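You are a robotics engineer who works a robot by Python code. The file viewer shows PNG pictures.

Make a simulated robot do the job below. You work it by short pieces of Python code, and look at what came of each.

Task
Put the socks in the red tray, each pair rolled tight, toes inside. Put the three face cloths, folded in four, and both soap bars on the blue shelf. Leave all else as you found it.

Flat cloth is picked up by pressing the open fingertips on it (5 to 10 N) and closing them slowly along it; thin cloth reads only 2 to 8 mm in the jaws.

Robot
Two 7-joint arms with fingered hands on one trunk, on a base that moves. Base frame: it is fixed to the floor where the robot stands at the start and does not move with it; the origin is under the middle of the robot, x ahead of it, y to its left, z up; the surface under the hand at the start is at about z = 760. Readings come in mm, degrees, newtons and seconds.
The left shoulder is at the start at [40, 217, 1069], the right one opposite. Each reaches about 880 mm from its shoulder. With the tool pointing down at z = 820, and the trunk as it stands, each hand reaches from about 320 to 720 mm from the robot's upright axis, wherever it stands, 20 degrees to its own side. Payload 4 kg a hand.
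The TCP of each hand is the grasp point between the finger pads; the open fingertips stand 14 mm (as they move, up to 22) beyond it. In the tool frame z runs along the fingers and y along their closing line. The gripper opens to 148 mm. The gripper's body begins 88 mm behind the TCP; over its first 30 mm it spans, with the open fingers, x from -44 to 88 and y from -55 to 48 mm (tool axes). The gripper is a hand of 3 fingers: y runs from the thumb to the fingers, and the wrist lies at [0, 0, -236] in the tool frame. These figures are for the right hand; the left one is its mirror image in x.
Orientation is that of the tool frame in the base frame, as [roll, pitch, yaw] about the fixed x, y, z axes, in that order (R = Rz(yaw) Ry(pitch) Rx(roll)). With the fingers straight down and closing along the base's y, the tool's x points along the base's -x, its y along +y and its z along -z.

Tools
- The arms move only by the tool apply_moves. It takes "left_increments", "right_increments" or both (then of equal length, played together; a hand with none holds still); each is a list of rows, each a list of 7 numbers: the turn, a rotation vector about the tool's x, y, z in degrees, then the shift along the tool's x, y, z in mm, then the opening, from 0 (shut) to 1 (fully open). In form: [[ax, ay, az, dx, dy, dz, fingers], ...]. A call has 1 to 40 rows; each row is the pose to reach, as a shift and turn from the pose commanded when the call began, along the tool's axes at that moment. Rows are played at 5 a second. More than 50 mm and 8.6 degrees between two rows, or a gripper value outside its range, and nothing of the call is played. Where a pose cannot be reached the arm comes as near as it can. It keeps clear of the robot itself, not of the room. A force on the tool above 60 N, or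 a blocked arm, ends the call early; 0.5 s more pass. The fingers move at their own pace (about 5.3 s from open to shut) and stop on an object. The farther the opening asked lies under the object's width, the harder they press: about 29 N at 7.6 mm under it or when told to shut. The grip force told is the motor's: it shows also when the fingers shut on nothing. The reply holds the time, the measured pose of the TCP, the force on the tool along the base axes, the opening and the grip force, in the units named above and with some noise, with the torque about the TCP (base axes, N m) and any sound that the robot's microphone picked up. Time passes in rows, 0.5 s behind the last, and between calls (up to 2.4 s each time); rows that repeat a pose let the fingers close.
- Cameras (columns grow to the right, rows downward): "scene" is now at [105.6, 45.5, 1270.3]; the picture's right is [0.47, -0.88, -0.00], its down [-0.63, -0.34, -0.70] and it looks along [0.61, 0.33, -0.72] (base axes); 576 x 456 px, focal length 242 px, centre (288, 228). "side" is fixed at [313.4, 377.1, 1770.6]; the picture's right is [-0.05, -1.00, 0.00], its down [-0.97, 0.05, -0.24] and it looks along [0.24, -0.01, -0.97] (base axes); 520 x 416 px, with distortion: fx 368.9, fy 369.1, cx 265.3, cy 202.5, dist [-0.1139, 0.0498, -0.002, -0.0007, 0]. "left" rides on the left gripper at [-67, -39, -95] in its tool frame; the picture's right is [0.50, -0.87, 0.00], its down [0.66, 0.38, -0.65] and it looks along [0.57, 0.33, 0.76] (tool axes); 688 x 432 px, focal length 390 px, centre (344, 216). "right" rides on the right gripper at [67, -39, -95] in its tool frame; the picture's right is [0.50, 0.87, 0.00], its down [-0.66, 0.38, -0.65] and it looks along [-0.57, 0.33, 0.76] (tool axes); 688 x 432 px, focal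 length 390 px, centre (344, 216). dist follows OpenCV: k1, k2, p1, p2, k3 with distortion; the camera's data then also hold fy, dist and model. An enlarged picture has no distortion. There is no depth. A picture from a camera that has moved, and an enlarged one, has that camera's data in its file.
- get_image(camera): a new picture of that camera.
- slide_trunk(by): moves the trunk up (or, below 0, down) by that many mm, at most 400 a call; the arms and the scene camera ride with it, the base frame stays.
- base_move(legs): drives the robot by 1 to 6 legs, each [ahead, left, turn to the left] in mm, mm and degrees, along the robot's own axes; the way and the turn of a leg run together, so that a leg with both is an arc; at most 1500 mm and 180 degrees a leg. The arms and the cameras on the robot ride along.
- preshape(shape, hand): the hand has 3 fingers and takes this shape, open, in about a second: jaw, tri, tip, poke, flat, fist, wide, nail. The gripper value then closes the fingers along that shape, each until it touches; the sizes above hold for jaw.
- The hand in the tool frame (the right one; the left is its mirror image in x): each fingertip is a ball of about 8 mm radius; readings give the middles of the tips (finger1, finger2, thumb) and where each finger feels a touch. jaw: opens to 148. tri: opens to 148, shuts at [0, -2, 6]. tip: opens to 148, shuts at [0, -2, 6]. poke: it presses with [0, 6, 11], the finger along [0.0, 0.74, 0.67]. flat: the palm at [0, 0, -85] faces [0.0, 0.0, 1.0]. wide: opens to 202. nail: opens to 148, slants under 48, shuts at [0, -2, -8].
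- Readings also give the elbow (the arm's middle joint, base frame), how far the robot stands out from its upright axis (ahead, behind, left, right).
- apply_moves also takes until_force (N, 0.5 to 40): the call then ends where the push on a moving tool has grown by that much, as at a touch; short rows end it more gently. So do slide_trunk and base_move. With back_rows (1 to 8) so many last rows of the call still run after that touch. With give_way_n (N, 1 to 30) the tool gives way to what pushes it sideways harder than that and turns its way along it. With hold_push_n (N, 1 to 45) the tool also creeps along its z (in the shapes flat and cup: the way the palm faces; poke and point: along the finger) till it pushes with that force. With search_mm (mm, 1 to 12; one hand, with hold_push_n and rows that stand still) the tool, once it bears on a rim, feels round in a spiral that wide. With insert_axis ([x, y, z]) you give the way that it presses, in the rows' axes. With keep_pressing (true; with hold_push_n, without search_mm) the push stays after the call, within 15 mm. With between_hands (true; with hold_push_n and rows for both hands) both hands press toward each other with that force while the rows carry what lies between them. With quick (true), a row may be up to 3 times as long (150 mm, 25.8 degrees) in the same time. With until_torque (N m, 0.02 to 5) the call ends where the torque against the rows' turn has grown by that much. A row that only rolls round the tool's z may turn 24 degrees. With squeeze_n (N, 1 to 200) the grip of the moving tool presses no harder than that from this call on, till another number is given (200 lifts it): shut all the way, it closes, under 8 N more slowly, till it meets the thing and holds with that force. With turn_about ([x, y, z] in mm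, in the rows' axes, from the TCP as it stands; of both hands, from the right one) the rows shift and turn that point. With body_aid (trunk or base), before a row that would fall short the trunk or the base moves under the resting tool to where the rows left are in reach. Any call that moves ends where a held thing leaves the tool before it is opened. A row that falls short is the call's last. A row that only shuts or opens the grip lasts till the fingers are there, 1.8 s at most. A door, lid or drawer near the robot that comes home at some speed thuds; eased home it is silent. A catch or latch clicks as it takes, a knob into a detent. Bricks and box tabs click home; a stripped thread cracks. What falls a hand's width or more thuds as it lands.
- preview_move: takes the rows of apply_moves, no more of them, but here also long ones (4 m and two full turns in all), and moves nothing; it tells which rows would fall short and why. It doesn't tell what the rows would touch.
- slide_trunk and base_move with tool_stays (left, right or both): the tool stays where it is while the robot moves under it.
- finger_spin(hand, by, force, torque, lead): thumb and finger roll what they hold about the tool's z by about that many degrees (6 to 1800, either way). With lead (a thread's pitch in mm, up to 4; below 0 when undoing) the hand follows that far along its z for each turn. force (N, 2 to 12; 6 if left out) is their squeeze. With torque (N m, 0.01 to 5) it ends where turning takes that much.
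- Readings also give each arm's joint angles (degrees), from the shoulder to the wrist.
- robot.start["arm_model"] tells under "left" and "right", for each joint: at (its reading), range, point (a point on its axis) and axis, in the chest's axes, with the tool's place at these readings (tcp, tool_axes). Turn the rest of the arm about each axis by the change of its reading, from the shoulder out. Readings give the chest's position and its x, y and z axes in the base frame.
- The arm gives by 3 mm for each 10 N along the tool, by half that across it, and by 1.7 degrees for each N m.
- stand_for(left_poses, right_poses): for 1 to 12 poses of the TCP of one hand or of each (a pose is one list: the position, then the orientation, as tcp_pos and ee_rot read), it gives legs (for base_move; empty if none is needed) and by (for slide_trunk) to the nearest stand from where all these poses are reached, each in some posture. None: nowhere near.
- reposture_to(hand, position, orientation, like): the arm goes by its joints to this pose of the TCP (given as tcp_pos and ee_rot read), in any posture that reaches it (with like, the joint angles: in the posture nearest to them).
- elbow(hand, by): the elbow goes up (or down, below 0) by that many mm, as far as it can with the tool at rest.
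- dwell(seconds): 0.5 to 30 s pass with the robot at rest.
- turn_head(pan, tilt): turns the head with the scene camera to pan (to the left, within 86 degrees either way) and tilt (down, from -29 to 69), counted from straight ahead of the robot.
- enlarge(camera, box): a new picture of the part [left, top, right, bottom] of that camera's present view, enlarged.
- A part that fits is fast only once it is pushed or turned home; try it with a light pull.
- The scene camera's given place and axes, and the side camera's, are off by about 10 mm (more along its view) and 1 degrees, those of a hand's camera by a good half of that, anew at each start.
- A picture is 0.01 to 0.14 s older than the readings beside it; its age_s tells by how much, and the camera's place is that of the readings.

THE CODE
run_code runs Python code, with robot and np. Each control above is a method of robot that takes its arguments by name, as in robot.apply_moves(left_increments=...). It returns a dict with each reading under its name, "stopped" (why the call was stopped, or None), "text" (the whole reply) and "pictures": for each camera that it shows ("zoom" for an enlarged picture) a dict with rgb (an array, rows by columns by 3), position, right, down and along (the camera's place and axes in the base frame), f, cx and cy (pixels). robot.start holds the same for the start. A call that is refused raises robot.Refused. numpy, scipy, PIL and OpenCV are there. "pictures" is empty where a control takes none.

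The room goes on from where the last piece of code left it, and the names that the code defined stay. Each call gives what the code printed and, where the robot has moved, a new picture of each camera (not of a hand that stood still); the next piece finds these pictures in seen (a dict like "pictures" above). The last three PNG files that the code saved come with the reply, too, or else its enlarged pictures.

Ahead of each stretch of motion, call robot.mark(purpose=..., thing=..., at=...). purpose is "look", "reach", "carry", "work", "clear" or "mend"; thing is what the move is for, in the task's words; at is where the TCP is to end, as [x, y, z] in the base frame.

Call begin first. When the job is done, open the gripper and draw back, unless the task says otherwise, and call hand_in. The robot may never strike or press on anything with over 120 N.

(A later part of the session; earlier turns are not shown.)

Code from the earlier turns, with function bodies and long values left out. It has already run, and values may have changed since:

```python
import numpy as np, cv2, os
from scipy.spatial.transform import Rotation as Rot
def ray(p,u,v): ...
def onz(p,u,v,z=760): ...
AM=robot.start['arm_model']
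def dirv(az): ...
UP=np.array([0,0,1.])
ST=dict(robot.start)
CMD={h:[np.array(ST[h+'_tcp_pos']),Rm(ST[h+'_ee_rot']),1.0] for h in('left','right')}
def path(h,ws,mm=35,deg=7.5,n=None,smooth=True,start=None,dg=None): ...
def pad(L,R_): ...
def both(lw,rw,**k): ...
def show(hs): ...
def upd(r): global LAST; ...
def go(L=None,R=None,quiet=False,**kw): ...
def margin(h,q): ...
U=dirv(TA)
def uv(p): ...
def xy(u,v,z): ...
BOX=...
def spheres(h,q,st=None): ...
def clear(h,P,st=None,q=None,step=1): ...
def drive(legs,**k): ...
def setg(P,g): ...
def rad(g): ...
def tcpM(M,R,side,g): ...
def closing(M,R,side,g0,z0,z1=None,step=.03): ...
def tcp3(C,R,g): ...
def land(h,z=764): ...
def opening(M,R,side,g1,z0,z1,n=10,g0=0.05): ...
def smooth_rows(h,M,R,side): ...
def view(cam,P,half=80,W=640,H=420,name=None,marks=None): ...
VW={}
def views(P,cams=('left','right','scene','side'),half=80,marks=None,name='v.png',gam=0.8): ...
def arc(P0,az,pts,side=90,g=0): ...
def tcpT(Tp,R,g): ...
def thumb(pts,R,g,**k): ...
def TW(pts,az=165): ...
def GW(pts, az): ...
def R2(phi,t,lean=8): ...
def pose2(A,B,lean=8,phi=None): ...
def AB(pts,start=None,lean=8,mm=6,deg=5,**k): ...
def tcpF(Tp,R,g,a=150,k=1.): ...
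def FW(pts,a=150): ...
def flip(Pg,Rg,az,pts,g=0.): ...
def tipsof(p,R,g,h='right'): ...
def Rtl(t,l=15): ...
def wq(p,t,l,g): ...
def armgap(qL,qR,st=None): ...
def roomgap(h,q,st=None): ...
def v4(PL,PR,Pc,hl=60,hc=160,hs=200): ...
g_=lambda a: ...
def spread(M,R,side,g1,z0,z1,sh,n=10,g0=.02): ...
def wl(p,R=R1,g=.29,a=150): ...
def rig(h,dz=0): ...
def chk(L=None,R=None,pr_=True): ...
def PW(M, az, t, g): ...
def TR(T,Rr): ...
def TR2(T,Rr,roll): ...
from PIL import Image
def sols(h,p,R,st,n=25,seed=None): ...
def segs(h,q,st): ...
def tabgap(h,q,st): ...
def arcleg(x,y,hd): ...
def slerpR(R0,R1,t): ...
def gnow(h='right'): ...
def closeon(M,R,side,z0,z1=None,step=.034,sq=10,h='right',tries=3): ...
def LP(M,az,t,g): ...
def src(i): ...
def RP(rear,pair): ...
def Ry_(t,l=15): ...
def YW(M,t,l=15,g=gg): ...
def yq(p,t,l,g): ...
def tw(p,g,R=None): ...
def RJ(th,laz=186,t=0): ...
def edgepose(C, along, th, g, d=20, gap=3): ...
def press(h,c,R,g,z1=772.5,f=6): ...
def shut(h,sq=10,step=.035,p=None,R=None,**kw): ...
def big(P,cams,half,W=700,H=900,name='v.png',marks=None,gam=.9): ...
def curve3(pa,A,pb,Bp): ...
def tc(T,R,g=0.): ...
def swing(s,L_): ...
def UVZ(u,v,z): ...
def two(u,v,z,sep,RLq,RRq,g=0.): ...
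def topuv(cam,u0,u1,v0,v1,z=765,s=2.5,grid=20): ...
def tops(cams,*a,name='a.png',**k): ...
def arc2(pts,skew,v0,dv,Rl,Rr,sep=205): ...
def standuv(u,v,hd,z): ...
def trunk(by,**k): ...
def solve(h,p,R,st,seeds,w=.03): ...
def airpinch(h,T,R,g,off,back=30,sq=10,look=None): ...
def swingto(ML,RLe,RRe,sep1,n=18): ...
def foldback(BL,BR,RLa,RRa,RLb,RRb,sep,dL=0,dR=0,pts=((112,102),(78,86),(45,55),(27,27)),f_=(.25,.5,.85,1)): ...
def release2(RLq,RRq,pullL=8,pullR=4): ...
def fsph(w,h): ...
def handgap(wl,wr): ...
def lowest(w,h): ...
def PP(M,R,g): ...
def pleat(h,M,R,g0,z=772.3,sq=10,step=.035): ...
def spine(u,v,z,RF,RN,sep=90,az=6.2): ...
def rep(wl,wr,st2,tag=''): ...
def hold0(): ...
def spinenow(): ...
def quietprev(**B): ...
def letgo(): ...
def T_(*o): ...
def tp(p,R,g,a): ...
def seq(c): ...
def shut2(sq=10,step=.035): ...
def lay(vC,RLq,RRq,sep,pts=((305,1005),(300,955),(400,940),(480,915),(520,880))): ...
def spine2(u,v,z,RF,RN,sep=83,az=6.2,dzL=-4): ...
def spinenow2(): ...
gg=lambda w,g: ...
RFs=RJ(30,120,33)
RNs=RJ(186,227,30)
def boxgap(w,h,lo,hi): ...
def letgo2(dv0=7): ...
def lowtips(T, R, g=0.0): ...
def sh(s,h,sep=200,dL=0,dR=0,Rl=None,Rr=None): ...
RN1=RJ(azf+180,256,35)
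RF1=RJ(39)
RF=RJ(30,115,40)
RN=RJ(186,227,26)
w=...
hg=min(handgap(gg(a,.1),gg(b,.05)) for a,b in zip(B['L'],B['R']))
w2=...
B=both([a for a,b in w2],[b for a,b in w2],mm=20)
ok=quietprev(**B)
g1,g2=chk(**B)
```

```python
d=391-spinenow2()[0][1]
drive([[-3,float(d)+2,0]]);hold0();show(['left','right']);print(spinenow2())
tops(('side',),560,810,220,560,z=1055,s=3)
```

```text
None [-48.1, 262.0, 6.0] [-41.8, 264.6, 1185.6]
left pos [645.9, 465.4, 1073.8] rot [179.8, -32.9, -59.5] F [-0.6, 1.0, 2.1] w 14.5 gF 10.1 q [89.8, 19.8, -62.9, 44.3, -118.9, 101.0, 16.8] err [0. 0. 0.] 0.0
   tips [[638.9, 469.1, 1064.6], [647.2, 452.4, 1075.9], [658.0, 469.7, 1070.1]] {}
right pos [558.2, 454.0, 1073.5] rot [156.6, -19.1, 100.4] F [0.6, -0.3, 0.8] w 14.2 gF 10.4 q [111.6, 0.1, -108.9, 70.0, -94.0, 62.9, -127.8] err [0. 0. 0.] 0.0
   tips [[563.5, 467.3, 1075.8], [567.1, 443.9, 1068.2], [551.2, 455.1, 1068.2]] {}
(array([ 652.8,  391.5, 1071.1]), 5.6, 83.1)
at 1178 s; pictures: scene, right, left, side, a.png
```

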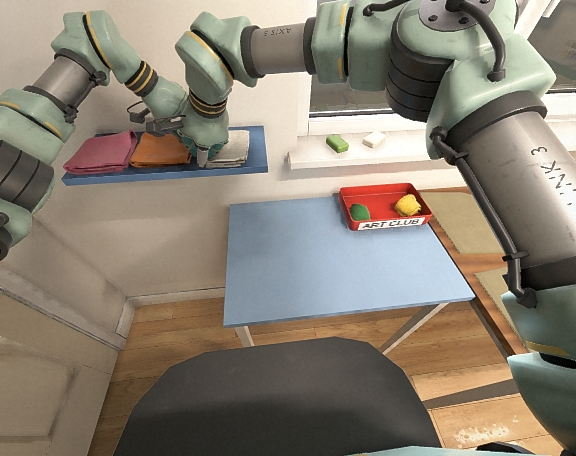

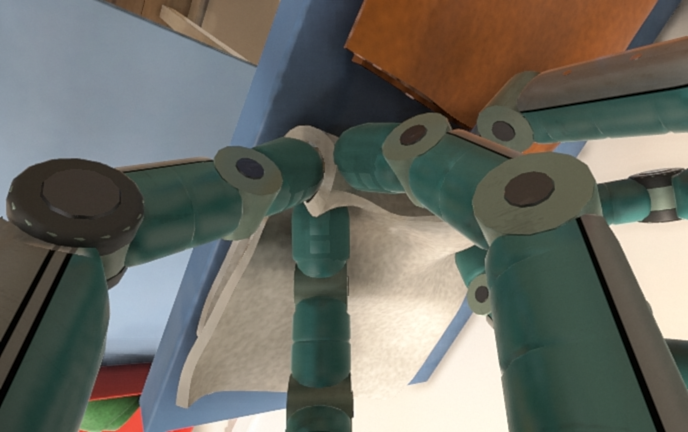

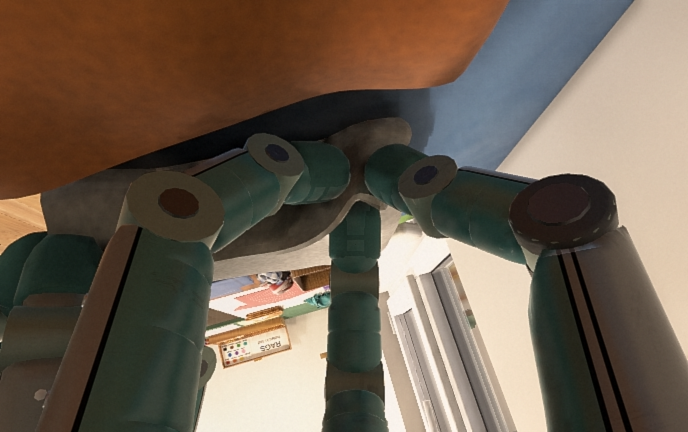

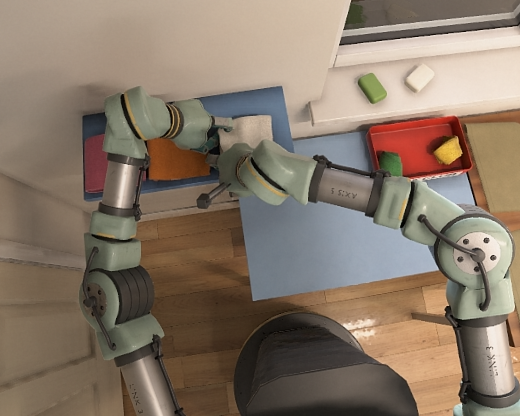

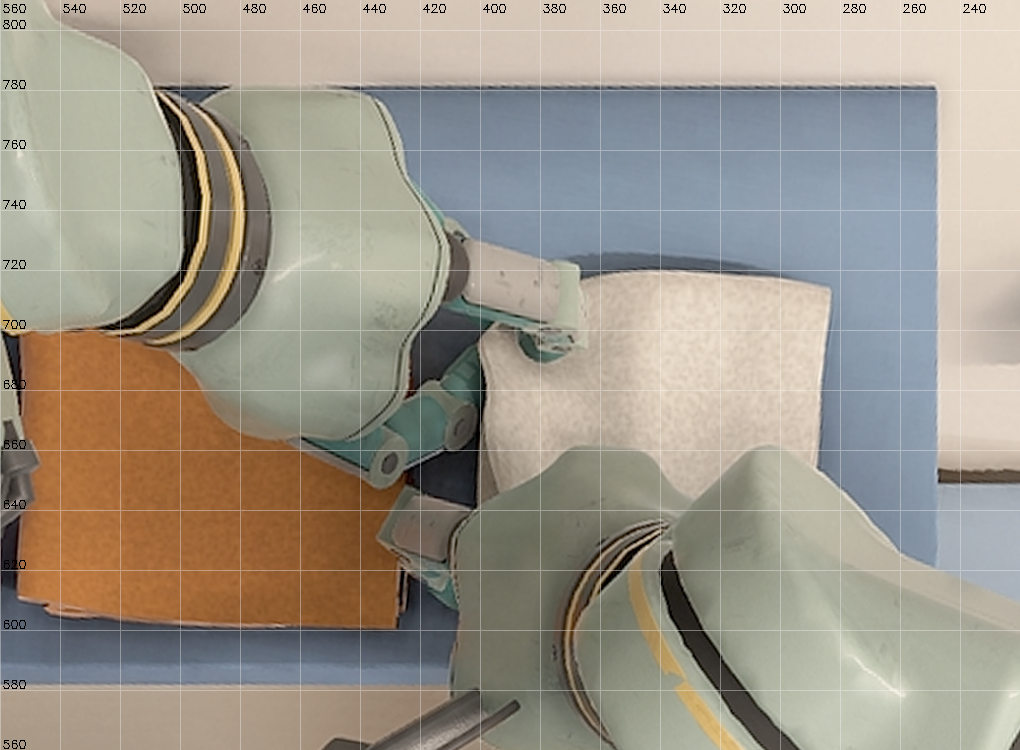

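```python
B=letgo2(4)
print(min(boxgap(w,'left',(600,423,1036),(732,556,1060)) for w in B['L']),min(boxgap(w,'right',(600,423,1036),(732,556,1060)) for w in B['R']))
ok=quietprev(**B);print(ok);g1,g2=chk(**B)
if ok=='ok':
    robot.mark(purpose='clear',thing='white face cloth',at=[float(x) for x in B['R'][-1][0]])
    r=go(**B)
    views(UVZ(660,350,1045),cams=('right','left','scene','side'),half=120)
```

```text
-1.4 9.0
ok
arms (36, 'palm', 'palm', 0) room (55, 'cam', 'shelf', 'left', 0) qL [  96.   24.  -64.   47. -118.  109.   15.] qR [ 121.    4. -106.   86.  -95.   66. -116.]
["left joints allow a turn about the tool's z of: [190.0, -170.0]", "right joints allow a turn about the tool's z of: [320.0, -50.0]"]
t 1182.9
left pos [617.9, 494.2, 1143.2] rot [179.8, -32.9, -59.4] F [-0.3, 1.0, 1.0] w 42.9 gF 0.0 q [96.3, 24.9, -64.7, 49.1, -117.6, 108.6, 16.6] err [ 0.3 -0.3 -0.6] 0.1
   tips [[595.2, 502.6, 1123.6], [617.8, 465.2, 1152.4], [645.2, 506.3, 1137.8]] {}
right pos [482.5, 440.6, 1131.0] rot [156.7, -19.1, 100.3] F [-0.3, 0.2, -0.3] w 39.7 gF 0.1 q [121.6, 4.8, -106.2, 87.6, -95.1, 65.7, -115.5] err [ 0.2 -0.6  0.3] 0.1
   tips [[494.5, 466.2, 1140.1], [501.3, 421.1, 1123.0], [457.4, 442.0, 1115.4]] {}
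at 1183 s; pictures: scene, right, left, side, v.png
```

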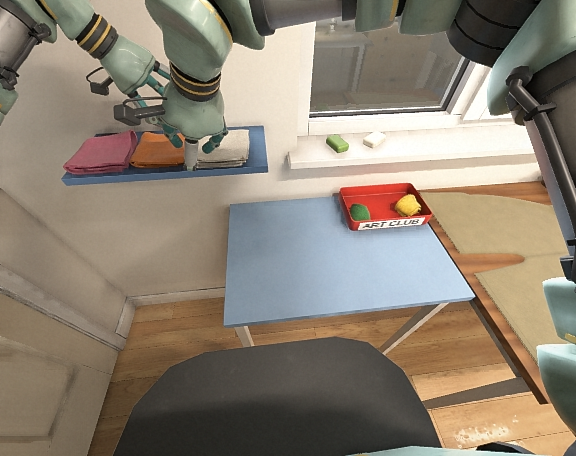

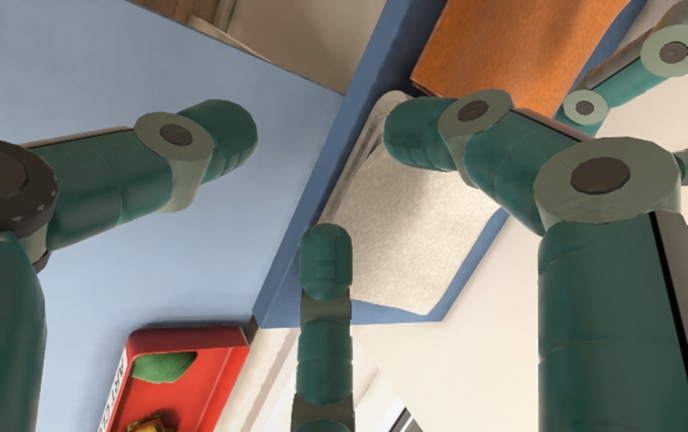

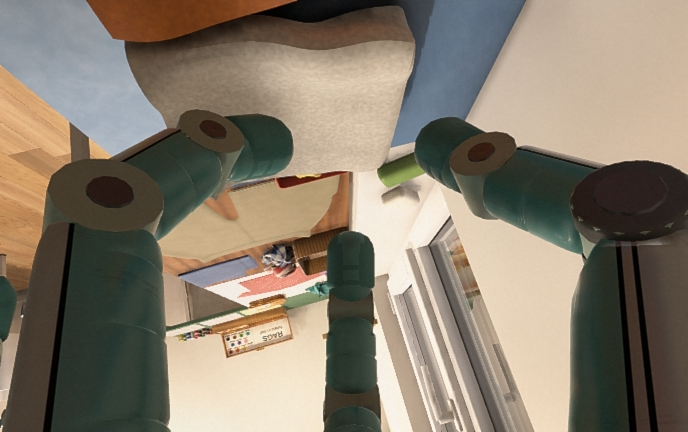

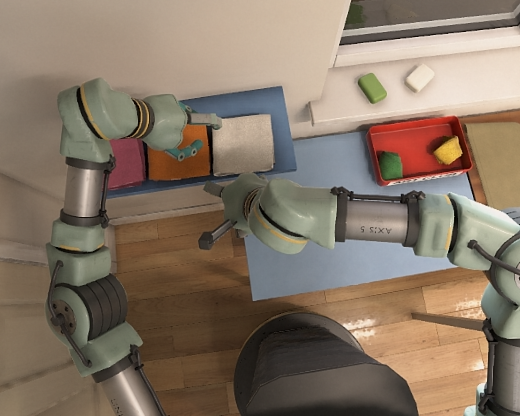

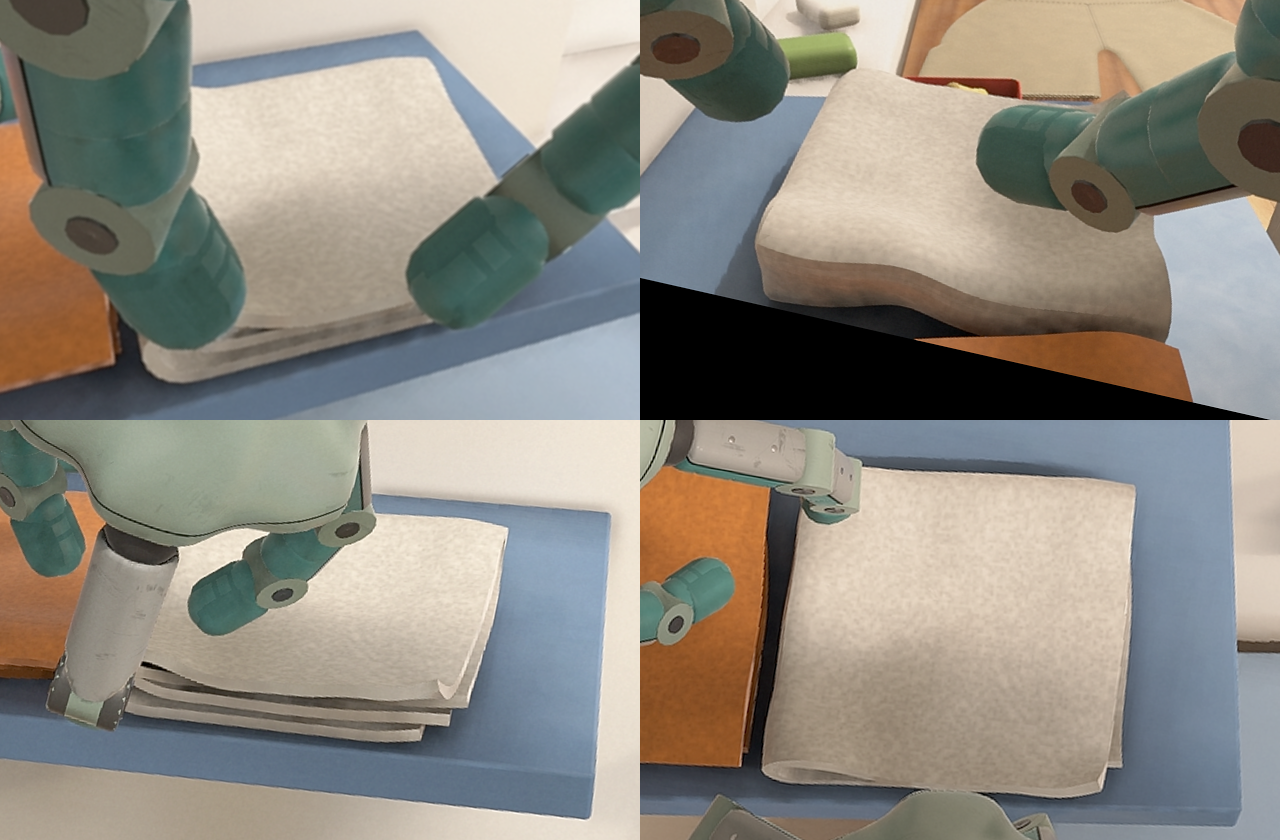

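```python
tops(('side',),570,810,220,580,z=1040,s=3,grid=10,name='a.png')
print([ (k,ST[k]) for k in ST if 'stand' in k or 'out' in k or 'robot' in k])
print([k for k in robot.start])
for nm,P in(('green',UVZ(795,18,957)),('white',UVZ(808,-110,957))):
    for t in(0,10):
        R=RJ(100,186,t);eul=Rot.from_matrix(R).as_euler('xyz',degrees=True)
        s=robot.stand_for(right_poses=[list(map(float,P))+list(map(float,eul))]);print(nm,t,s['text'][:200] if isinstance(s,dict) else s)
```

```text
[('robot x, y, heading', [-48.1, 261.9, 6.0]), ('stands out', [750.0, 280.0, 420.0, 280.0]), ("left joints allow a turn about the tool's z of", [190.0, -170.0]), ("right joints allow a turn about the tool's z of", [320.0, -50.0])]
['stopped', 'text', 't', 'left_tcp_pos', 'left_ee_rot', 'left_force', 'left_ft_torque', 'left_grip_width', 'left_grip_force', 'left_shape', 'left_fingertips', 'left_joint angles', 'left_elbow', 'right_tcp_pos', 'right_ee_rot', 'right_force', 'right_ft_torque', 'right_grip_width', 'right_grip_force', 'right_shape', 'right_fingertips', 'right_joint angles', 'right_elbow', 'trunk travel left (down, up)', 'robot x, y, heading', 'stands out', 'chest position', 'chest axes', 'head pan, tilt', 'pictures', 'arm_model']
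green 0 legs: [[75.0, -150.0, 0.0], [0.0, 0.0, 60.0]]
by: 0.0
green 10 legs: [[75.0, -75.0, 0.0], [0.0, 0.0, 60.0]]
by: 0.0
white 0 legs: [[150.0, -225.0, 0.0], [0.0, 0.0, 90.0]]
by: 0.0
white 10 legs: [[75.0, -225.0, 0.0], [0.0, 0.0, 60.0]]
by: 0.0
at 1183 s; pictures: scene, side, a.png
```

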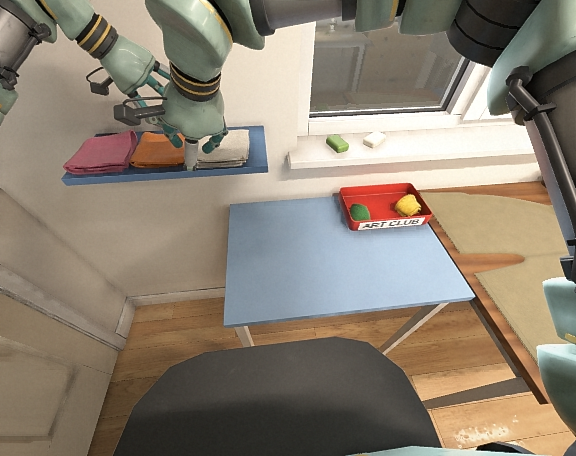

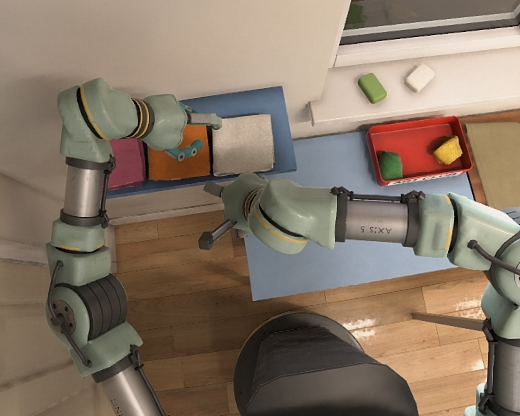

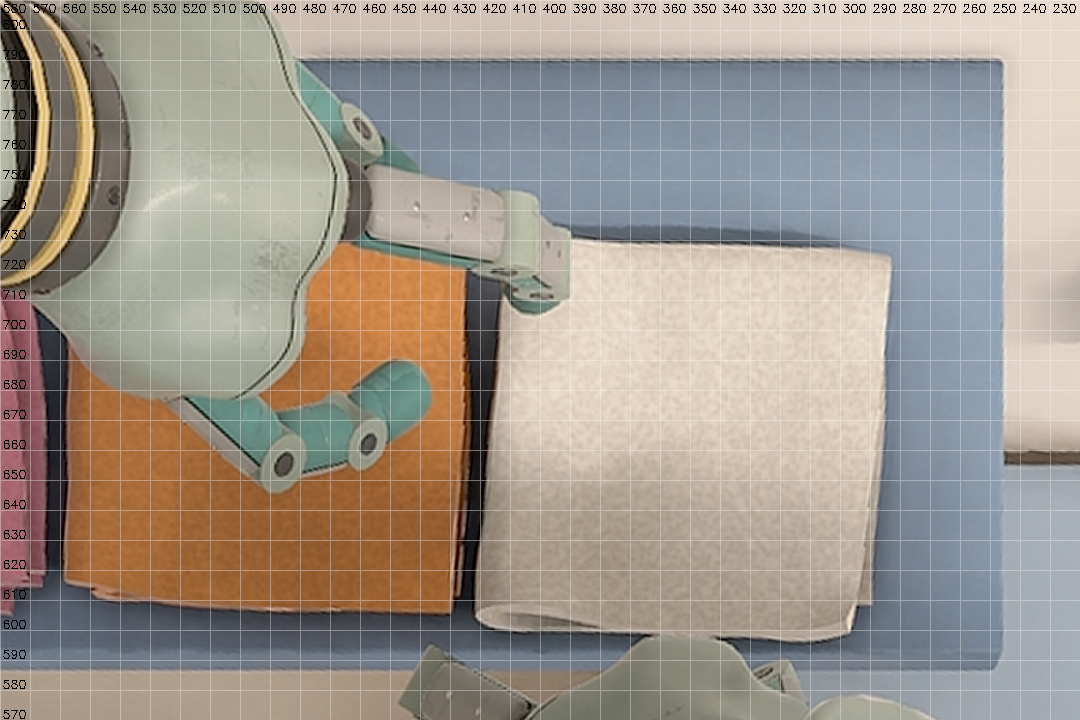

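```python
big(UVZ(850,-40,1010),('scene','side'),230,W=900,H=800,name='b.png')
big(UVZ(860,0,1010),('left',),160,W=900,H=800,name='c.png')
```

```text
at 1183 s; pictures: b.png, c.png
```

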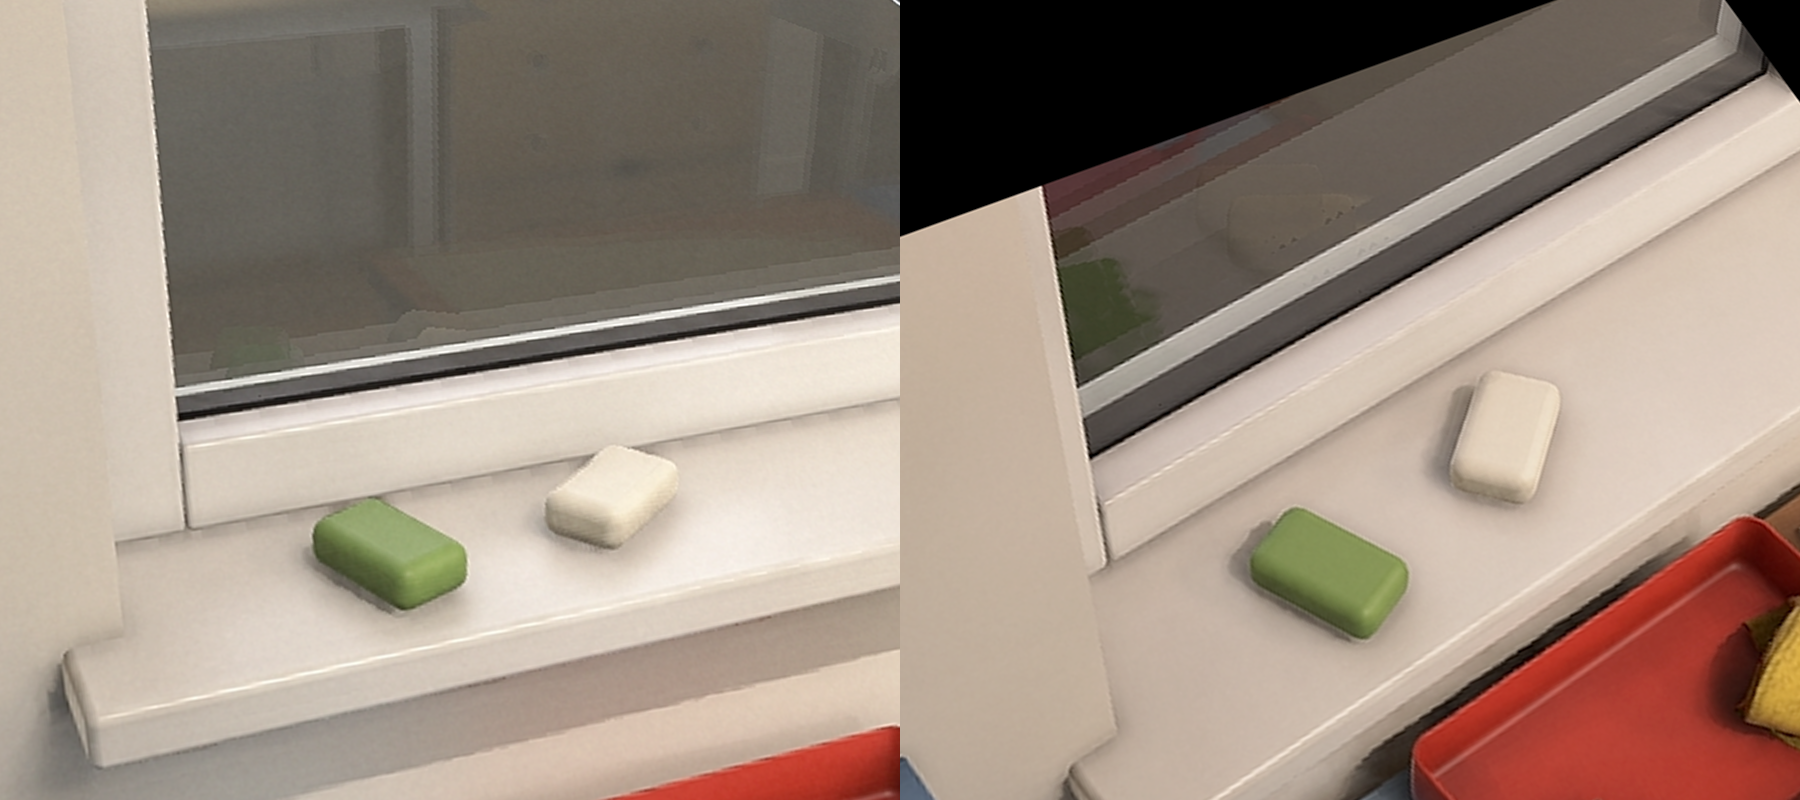

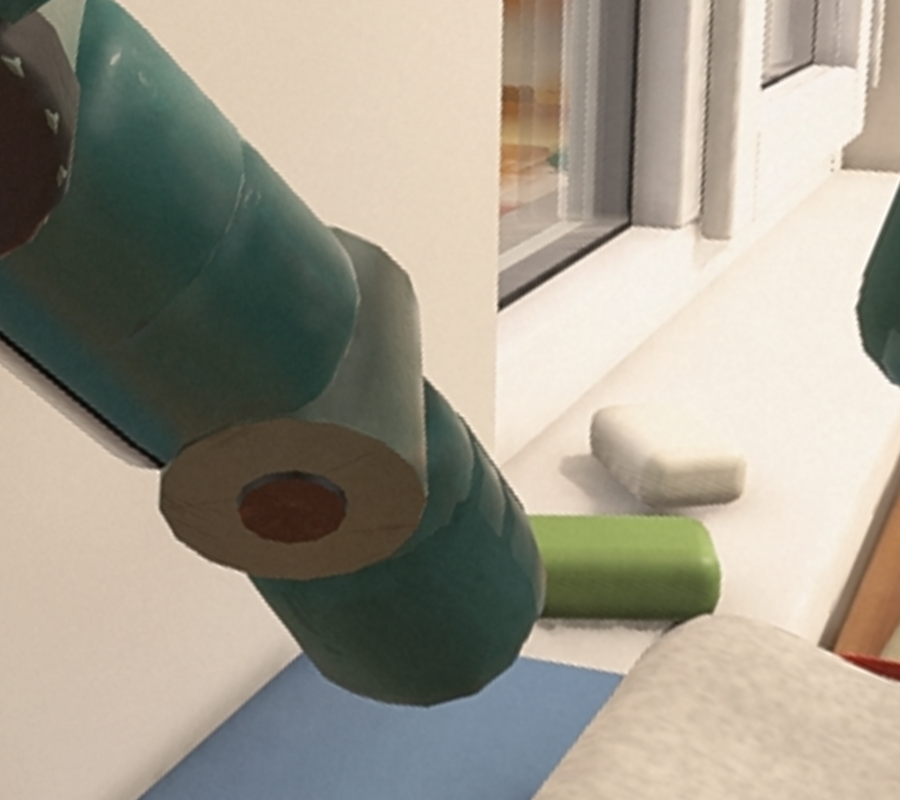

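```python
s_,d_,l_c=VW['scene'],VW['side'],VW['left']
for n,a,b in(('rail bottom',(187,530),(211,561)),('rail top',(184,447),(201,503)),('gasket',(181,422),(193,460)),('wall corner on sill',(122,636),(216,731)),('sill corner',(97,718),(186,815)),
             ('green top far',(372,499),(395,510)),('green top near',(408,572),(466,612)),('white top far',(612,447),(593,372)),('white top near',(612,520),(626,488))):
    print(n,T_((s_,*a),(d_,*b)))
for z in(945,):
    print([uv(onz(d_,*p,z)).round() for p in((211,561),(600,325),(216,731))],[uv(onz(s_,*p,z)).round() for p in((187,530),(700,435),(122,636))])
# wall corner line seen from left camera
o,dv_=ray(l_c,497,300);ou=uv(o);du=uv(dv_)
for v in(170,180,190): k=(v-ou[1])/du[1];print(v,(ou+k*du).round(1))
print(uv(onz(l_c,300,656,1036)).round(1),uv(onz(l_c,140,798,1036)).round(1),uv(onz(l_c,615,672,1036)).round(1))
```

```text
rail bottom (array([866.4, 187.5, 945.8]), array([881.6,  92.8, 945.8]), [0.8, 0.8])
rail top (array([870.1, 186. , 991.5]), array([885.1,  90.9, 991.5]), [0.4, 0.4])
gasket (array([892.8, 181.3, 995.6]), array([907.2,  83.8, 995.6]), [3.4, 3.4])
wall corner on sill (array([776.1, 230.4, 944.9]), array([796.4, 145.2, 944.9]), [0.6, 0.6])
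sill corner (array([763. , 251.8, 909.3]), array([785.7, 167.9, 909.3]), [5.4, 5.4])
green top far (array([829.6,  97.8, 969.8]), array([835.3,   7.6, 969.8]), [0.7, 0.7])
green top near (array([759.1,  97.9, 967.4]), array([765.2,  15.3, 967.4]), [0.1, 0.1])
white top far (array([854.9, -41.3, 968.3]), array([ 845.4, -133.4,  968.3]), [1.3, 1.3])
white top near (array([781.3, -13. , 966.9]), array([775.3, -97.3, 966.9]), [0.7, 0.7])
[array([882.,  92., 945.]), array([ 884., -175.,  945.]), array([796., 145., 945.])] [array([883.,  93., 945.]), array([ 881., -208.,  945.]), array([796., 146., 945.])]
170 [ 783.9  170.  1091.9]
180 [ 780.5  180.  1094.5]
190 [ 777.  190. 1097.]
[ 796.   255.8 1036. ] [ 797.7  316.  1036. ] [ 734.1  240.2 1036. ]
at 1183 s; pictures: none, as the robot has not moved
```

```python
BOX['wall']=([794,144,0],[900,1500,2500]);BOX['wall2']=([794,-1500,0],[900,190,940])
BOX['window']=([903,-900,900],[990,205,2500]);BOX['rail']=([881,-900,900],[990,205,995]);BOX['stile']=([881,85,900],[990,205,2500])
BOX['shelf']=([592,244,1012],[800,708,1038])
def fgap(w,h='right',skip=()):
    best=(99,'',-1)
    for i,(c,s) in enumerate(fsph(w,h)):
        cu=uv(c)
        for b,(lo,hi) in BOX.items():
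            if b in skip: continue
            best=min(best,(round(float(np.linalg.norm(np.maximum(np.maximum(np.array(lo)-cu,cu-np.array(hi)),0))-s),1),b,i))
    return best
gr=lambda rad_:(rad_-8)/74
def hold_pose(C,th,la,t,off,g):  # soap centre C; TCP lies 'off' mm from it, away from the thumb
    R=RJ(th,la,t);T=np.array(C,float)+R[:,1]*off;return (T-R[:,2]*6,R,g)
poses={'gpick':hold_pose(UVZ(799,15,958),116,116,7,10,gr(50)),
 'wpick':hold_pose(UVZ(810,-113,957),132,132,7,-10,gr(44)),
 'gplace':hold_pose(UVZ(749,273,1053),186,186,20,10,gr(44)),
 'wplace':hold_pose(UVZ(752,274,1051),208,200,14,-10,gr(39)),
 'push0':lowtips(UVZ(757,215,1048),RJ(160,220,32)),
 'push1':lowtips(UVZ(760,325,1048),RJ(160,220,32))}
for n,w in poses.items(): print(n,uv(w[0]).round(),fgap(w,skip=('sill','shelf','wall2')))
seeds=[[100,10,-110,60,-100,70,-90],[60,40,-100,60,-100,80,-90],[30,60,-90,50,-90,80,-90]]
for u,v,hd in((10,150,56),(20,180,60),(20,200,66),(30,150,50),(20,160,66)):
    st=standuv(u,v,hd,1186);o=[]
    for n,w in poses.items():
        q,e=solve('right',w[0],w[1],st,seeds);o.append((n,round(e,1),int(q[3]),int(margin('right',q)),roomgap('right',q,st)[0]))
    print(u,v,hd,o)
```

```text
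gpick [802.   6. 965.] (0.5, 'stile', 16)
wpick [ 804. -104.  962.] (8.0, 'rail', 3)
gplace [ 756.  273. 1062.] (1.8, 'wall', 1)
wplace [ 742.  270. 1054.] (2.0, 'wall', 6)
push0 [ 757.  215. 1055.] (9.0, 'wall', 3)
push1 [ 760.  325. 1055.] (6.0, 'wall', 3)
10 150 56 [('gpick', np.float64(0.0), 59, 34, -1), ('wpick', np.float64(0.0), 55, 31, 43), ('gplace', np.float64(0.0), 79, 31, 23), ('wplace', np.float64(0.0), 79, 12, 19), ('push0', np.float64(0.0), 99, 30, 33), ('push1', np.float64(0.0), 88, 31, 30)]
20 180 60 [('gpick', np.float64(0.0), 65, 27, -1), ('wpick', np.float64(0.0), 58, 27, 43), ('gplace', np.float64(0.0), 89, 29, 23), ('wplace', np.float64(0.0), 88, 7, 19), ('push0', np.float64(0.0), 105, 31, 33), ('push1', np.float64(0.0), 97, 27, 30)]
20 200 66 [('gpick', np.float64(0.0), 66, 28, -1), ('wpick', np.float64(0.0), 55, 30, 43), ('gplace', np.float64(0.1), 95, 18, 23), ('wplace', np.float64(0.1), 94, 16, 18), ('push0', np.float64(0.0), 108, 35, 33), ('push1', np.float64(0.0), 103, 26, 30)]
30 150 50 [('gpick', np.float64(0.0), 62, 38, -1), ('wpick', np.float64(0.0), 60, 33, 43), ('gplace', np.float64(0.0), 79, 31, 23), ('wplace', np.float64(0.0), 78, 14, 18), ('push0', np.float64(0.0), 99, 31, 33), ('push1', np.float64(0.0), 88, 33, 30)]
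20 160 66 [('gpick', np.float64(0.0), 68, 26, -1), ('wpick', np.float64(0.0), 61, 37, 43), ('gplace', np.float64(0.0), 92, 22, 23), ('wplace', np.float64(0.0), 91, 8, 20), ('push0', np.float64(0.0), 107, 32, 33), ('push1', np.float64(0.0), 99, 25, 30)]
at 1183 s; pictures: none, as the robot has not moved
```

```python
poses['gpick']=hold_pose(UVZ(799,15,958),118,165,9,10,gr(50));print(fgap(poses['gpick'],skip=('sill','shelf','wall2')),tipsof(*poses['gpick'])[:,2].round(1))
for u,v,hd in((0,130,36),(10,130,40),(10,120,45),(0,150,46),(20,140,42)):
    st=standuv(u,v,hd,1186);o=[]
    for n,w in poses.items():
        q,e=solve('right',w[0],w[1],st,seeds);o.append((n,round(float(e),1),int(q[3]),int(margin('right',q)),roomgap('right',q,st)[0]))
    print(u,v,hd,o)
print(AM['right']['range'])
```

```text
(5.9, 'rail', 1) [966.7 956.8 953.7]
0 130 36 [('gpick', 0.0, 40, 38, 13), ('wpick', 0.2, 20, 18, 43), ('gplace', 0.1, 42, 20, 23), ('wplace', 7.5, 49, 1, 33), ('push0', 0.0, 76, 43, 33), ('push1', 0.0, 58, 33, 30)]
10 130 40 [('gpick', 0.0, 53, 39, 13), ('wpick', 0.0, 41, 32, 43), ('gplace', 0.0, 55, 25, 23), ('wplace', 0.1, 55, 2, 25), ('push0', 0.0, 84, 39, 33), ('push1', 0.0, 67, 43, 30)]
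10 120 45 [('gpick', 0.0, 59, 40, 13), ('wpick', 0.0, 48, 36, 43), ('gplace', 0.0, 61, 29, 23), ('wplace', 0.1, 61, 6, 23), ('push0', 0.0, 88, 36, 33), ('push1', 0.0, 72, 40, 30)]
0 150 46 [('gpick', 0.0, 56, 41, 13), ('wpick', 0.0, 41, 30, 43), ('gplace', 0.0, 65, 28, 23), ('wplace', 0.0, 64, 5, 23), ('push0', 0.0, 88, 36, 33), ('push1', 0.0, 75, 39, 30)]
20 140 42 [('gpick', 0.0, 60, 40, 13), ('wpick', 0.0, 49, 36, 43), ('gplace', 0.0, 64, 31, 23), ('wplace', 0.0, 64, 7, 22), ('push0', 0.0, 89, 37, 33), ('push1', 0.0, 75, 39, 30)]
[[-66.0, 170.0], [-23.0, 147.0], [-147.0, 147.0], [2.0, 144.0], [-164.0, 164.0], [-164.0, 164.0], [-172.0, 172.0]]
at 1183 s; pictures: none, as the robot has not moved
```

```python
Rg0=RJ(140,200,16)
lw=[(UVZ(540,480,1150),CMD['left'][1],.3),(UVZ(380,540,1090),RJ(20,120,28),.3)]
rw=[(UVZ(560,250,1130),slerpR(CMD['right'][1],Rg0,.5),.42),(UVZ(630,90,1080),Rg0,.57)]
B=both(lw,rw,mm=30,dg=.036);ok=quietprev(**B);print(len(B['L']),ok);g1,g2=chk(**B)
t=UVZ(10,150,0);leg=arcleg(t[0],t[1],48);print(leg)
if ok=='ok' and g1>30 and g2>25:
    robot.mark(purpose='reach',thing='green soap bar',at=[float(x) for x in poses['gpick'][0]])
    r=go(**B)
```

```text
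11 ok
arms (91, 'palm', 'cam', 1) room (99, '', '', 'left', 0) qL [  78.   72.  -51.  123. -105.  106.   34.] qR [ 117.   24. -120.   72.  -90.   80. -116.]
[np.float64(-13.7), np.float64(-121.2), 42.0]
["left joints allow a turn about the tool's z of: [200.0, -140.0]", "right joints allow a turn about the tool's z of: [290.0, -50.0]"]
t 1186.0
left pos [318.5, 576.8, 1089.4] rot [-174.6, -27.6, -71.3] F [0.4, 0.3, 0.7] w 42.9 gF 0.1 q [76.5, 71.8, -49.0, 124.3, -105.3, 106.4, 35.2] err [-1.  -1.1 -0.6] 0.1
   tips [[298.3, 590.9, 1070.3], [313.5, 547.3, 1095.0], [347.6, 584.9, 1086.3]] {}
right pos [616.6, 157.1, 1080.2] rot [172.0, -13.9, 51.0] F [-0.1, -0.5, 0.1] w 83.8 gF 0.1 q [117.5, 25.2, -119.4, 72.9, -91.4, 80.2, -115.7] err [ 0.  -0.4  0.2] 0.2
   tips [[663.6, 173.8, 1088.5], [610.2, 109.1, 1067.8], [581.1, 190.7, 1067.8]] {}
at 1186 s; pictures: scene, right, left, side
```

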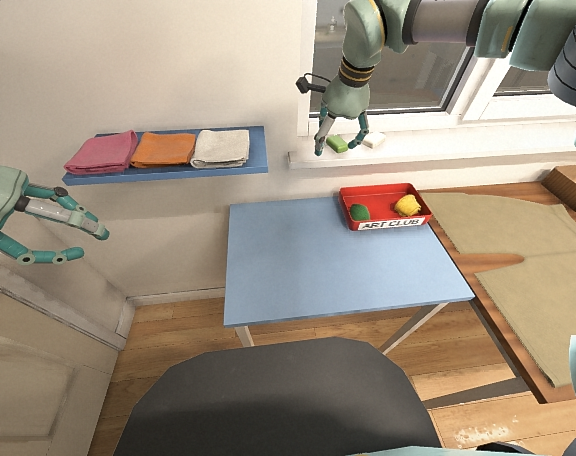

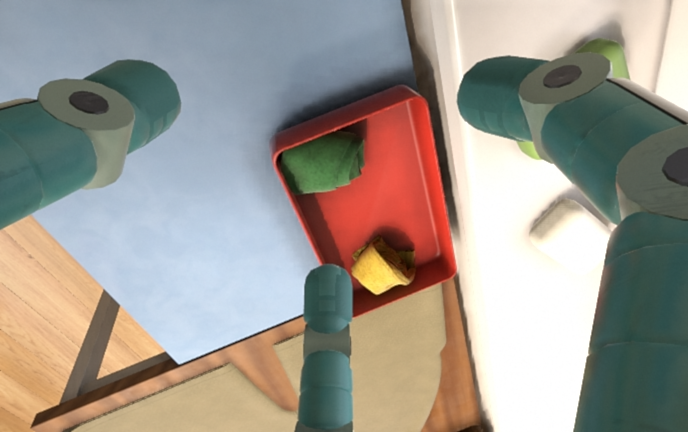

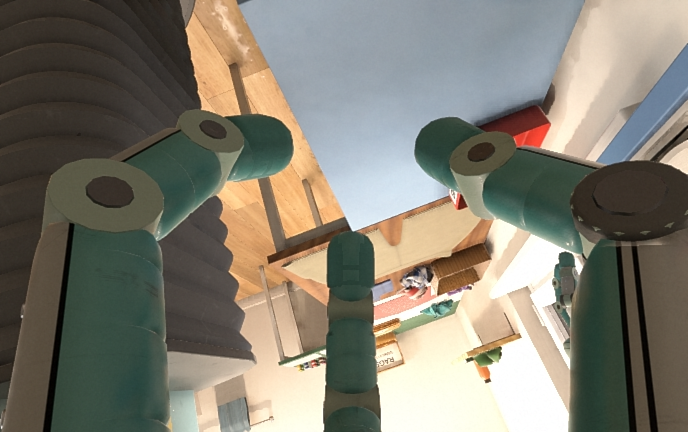

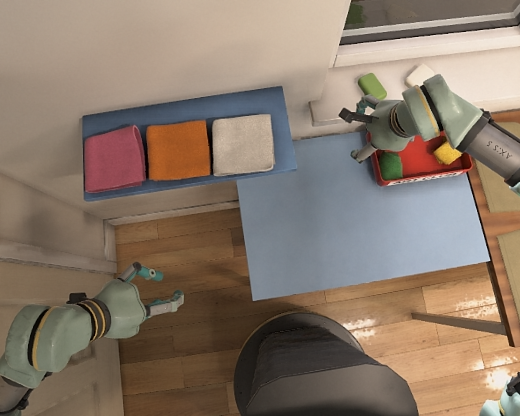

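```python
drive([leg],tool_stays='right');show(['left','right'])
r=robot.turn_head(pan=-42,tilt=42);upd(r)
print(uv(ST['robot x, y, heading'][:2]+[0]),ST['right_elbow'])
```

```text
None [-6.3, 151.3, 48.1] [-2.6, 154.7, 1185.9]
left pos [56.2, 629.7, 1089.6] rot [-174.6, -27.4, -29.0] F [-0.7, 0.8, 0.8] w 42.9 gF 0.0 q [76.6, 71.6, -49.1, 124.0, -105.6, 106.6, 35.1] err [0. 0. 0.] 0.0
   tips [[31.7, 626.5, 1070.6], [72.4, 604.5, 1095.1], [72.2, 655.3, 1086.5]] {}
right pos [617.4, 160.3, 1080.0] rot [171.8, -13.7, 51.5] F [0.2, 0.9, -1.4] w 83.8 gF 0.1 q [155.4, 72.9, -144.5, 115.2, -117.6, 101.8, -89.3] err [0. 0. 0.] 0.0
   tips [[664.2, 177.5, 1088.2], [611.4, 112.2, 1067.8], [581.6, 193.6, 1067.5]] {}
[ 10.07715145 151.09543679   0.        ] [488.0, -136.1, 1290.0]
at 1194 s; pictures: scene, left, side
```

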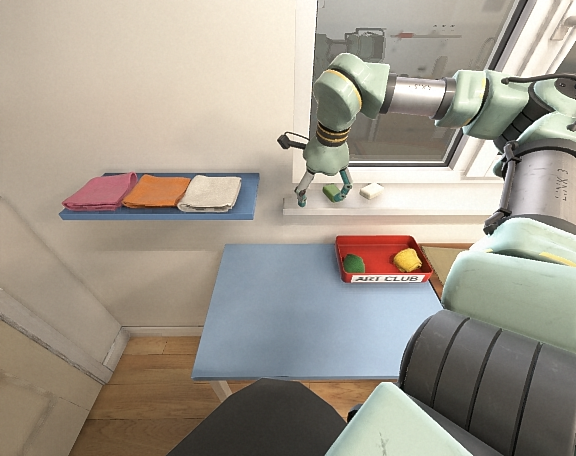

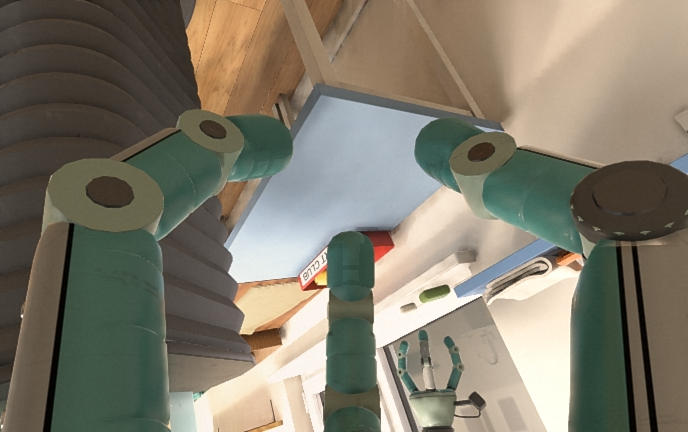

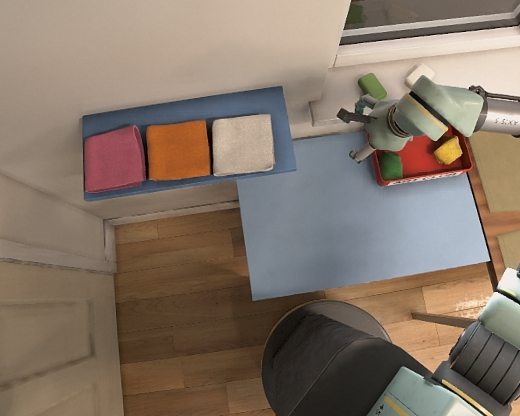

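```python
from scipy.spatial import ConvexHull
from scipy.optimize import minimize
import cv2
def soappts(c,az,L,W,H,r=7):
    e1=dirv(az+6.2);e2=dirv(az+96.2);C=UVZ(*c)
    d=np.array([[np.cos(a)*np.cos(b),np.sin(a)*np.cos(b),np.sin(b)] for a in np.linspace(0,2*np.pi,24,endpoint=False) for b in np.linspace(-np.pi/2,np.pi/2,13)])
    return np.vstack([C+sx*(L/2-r)*e1+sy*(W/2-r)*e2+sz*(H/2-r)*UP+r*d for sx in(-1,1) for sy in(-1,1) for sz in(-1,1)])
def pj(p,X):
    d=X-np.array(p['position']);z=d@np.array(p['along']);return np.c_[p['cx']+p['f']*(d@np.array(p['right']))/z,p['cy']+p['f']*(d@np.array(p['down']))/z]
def showsoap(par,cams,half=70,name='v.png'):
    ims=[]
    for c in cams:
        p=view(c,UVZ(*par[0]),half,600,500);VW[c]=p;im=np.ascontiguousarray(p['rgb']).copy()
        h=cv2.convexHull(pj(p,soappts(*par)).astype(np.float32));cv2.polylines(im,[np.round(h).astype(np.int32)],True,(255,0,255),1,cv2.LINE_AA);ims.append(im)
    Image.fromarray(np.hstack(ims)).save(name)
GS=[(799,15,957),20,74,45,24];WS=[(812,-112,957),-54,76,42,24]
showsoap(GS,('side','scene','left'),name='g.png');showsoap(WS,('side','scene','left'),name='w.png')
```

```text
at 1194 s; pictures: g.png, w.png
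```

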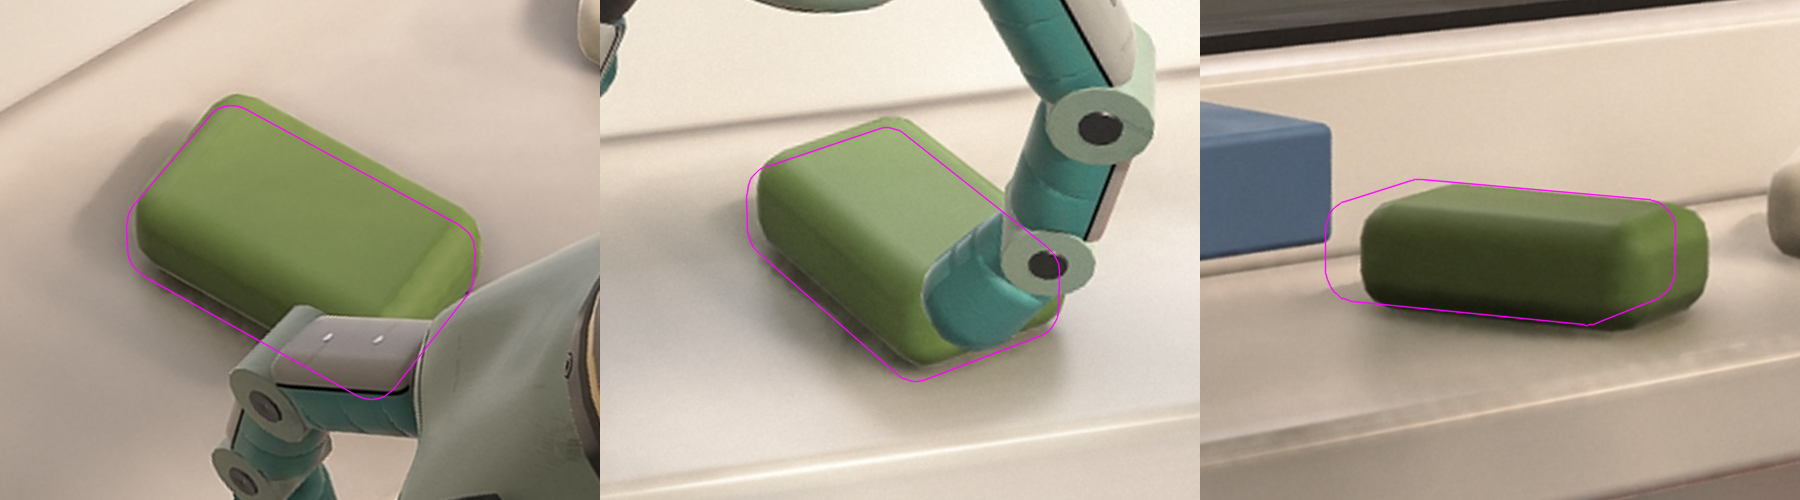

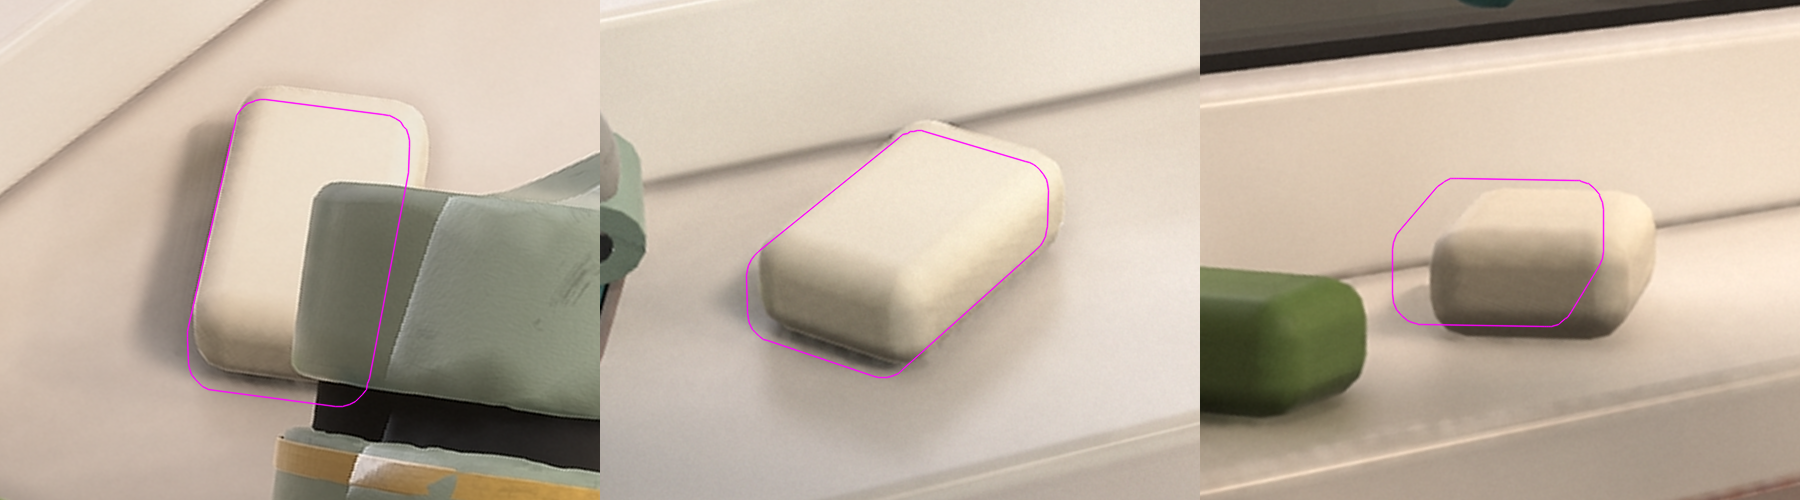

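```python
GS=[(801,12,957),20,74,44,24];WS=[(815,-117,957),-54,74,44,24]
gO=gr(50)
wg=hold_pose(UVZ(801,12,958.5),117,165,6.5,12,gO);print(fgap(wg,skip=('sill','shelf','wall2')),[uv(t).round(1) for t in tipsof(*wg)])
hov=(wg[0]+UP*40-U*3,wg[1],gO)
P=path('right',[(UVZ(745,25,1040),slerpR(CMD['right'][1],wg[1],.7),gO),hov],mm=22)
ok=quietprev(R=P+[wg]);print(ok,len(P));g1,g2=chk(R=P+[wg]);print(min(fgap(w,skip=('shelf','wall2')) for w in P))
```

```text
(2.6, 'rail', 1) [array([854.3,  -7.1, 964.9]), array([773.7, -38. , 957.7]), array([787.7,  47.5, 955.6])]
ok 10
arms (653, 'palm', 'wrist', 0) room (6, 'cam', 'stile', 'right', 10) qL [  77.   72.  -49.  124. -106.  107.   35.] qR [ 118.   62. -140.   58.  -96.   86. -105.]
(11.1, 'stile', 16)
at 1194 s; pictures: scene, side
```

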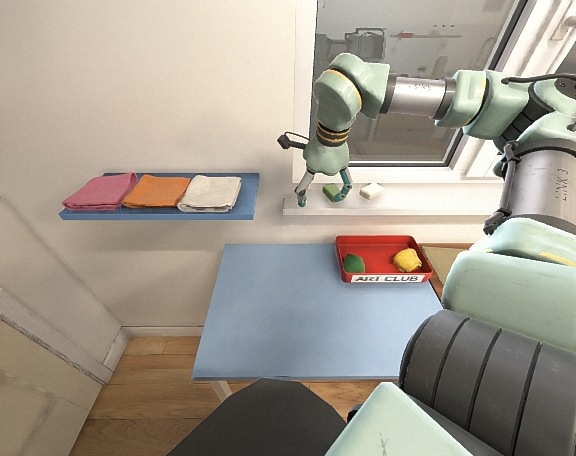

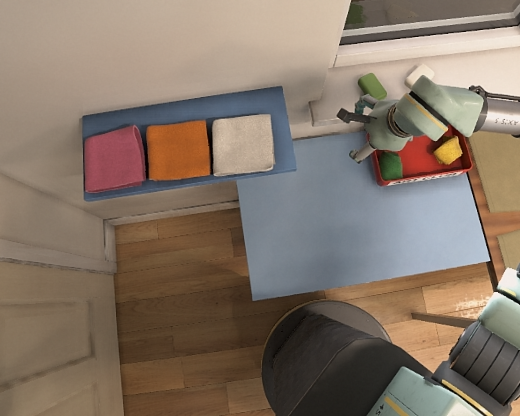

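```python
gO=gr(47)
wg=hold_pose(UVZ(801,12,958.5),118,165,6.5,11,gO);print(fgap(wg,skip=('sill','shelf','wall2')))
hov=(wg[0]+UP*34-U*4,wg[1],gO)
P=path('right',[(UVZ(745,22,1035),slerpR(CMD['right'][1],wg[1],.75),gO),hov],mm=22)
r=go(R=P,until_force=None) if False else go(R=P)
showsoap(GS,('right','side','scene'),half=90,name='g.png')
```

```text
(5.5, 'rail', 1)
["right joints allow a turn about the tool's z of: [290.0, -60.0]"]
t 1197.2
right pos [794.7, 89.0, 999.6] rot [175.8, -4.8, 28.4] F [0.6, -0.3, 0.5] w 78.3 gF 0.1 q [115.1, 66.5, -122.3, 60.3, -112.8, 99.8, -109.5] err [-0.8  0.5  0.3] 0.3
   tips [[841.7, 87.5, 998.6], [770.4, 48.1, 992.1], [772.8, 130.5, 990.6]] {}
at 1197 s; pictures: scene, right, side, g.png
```

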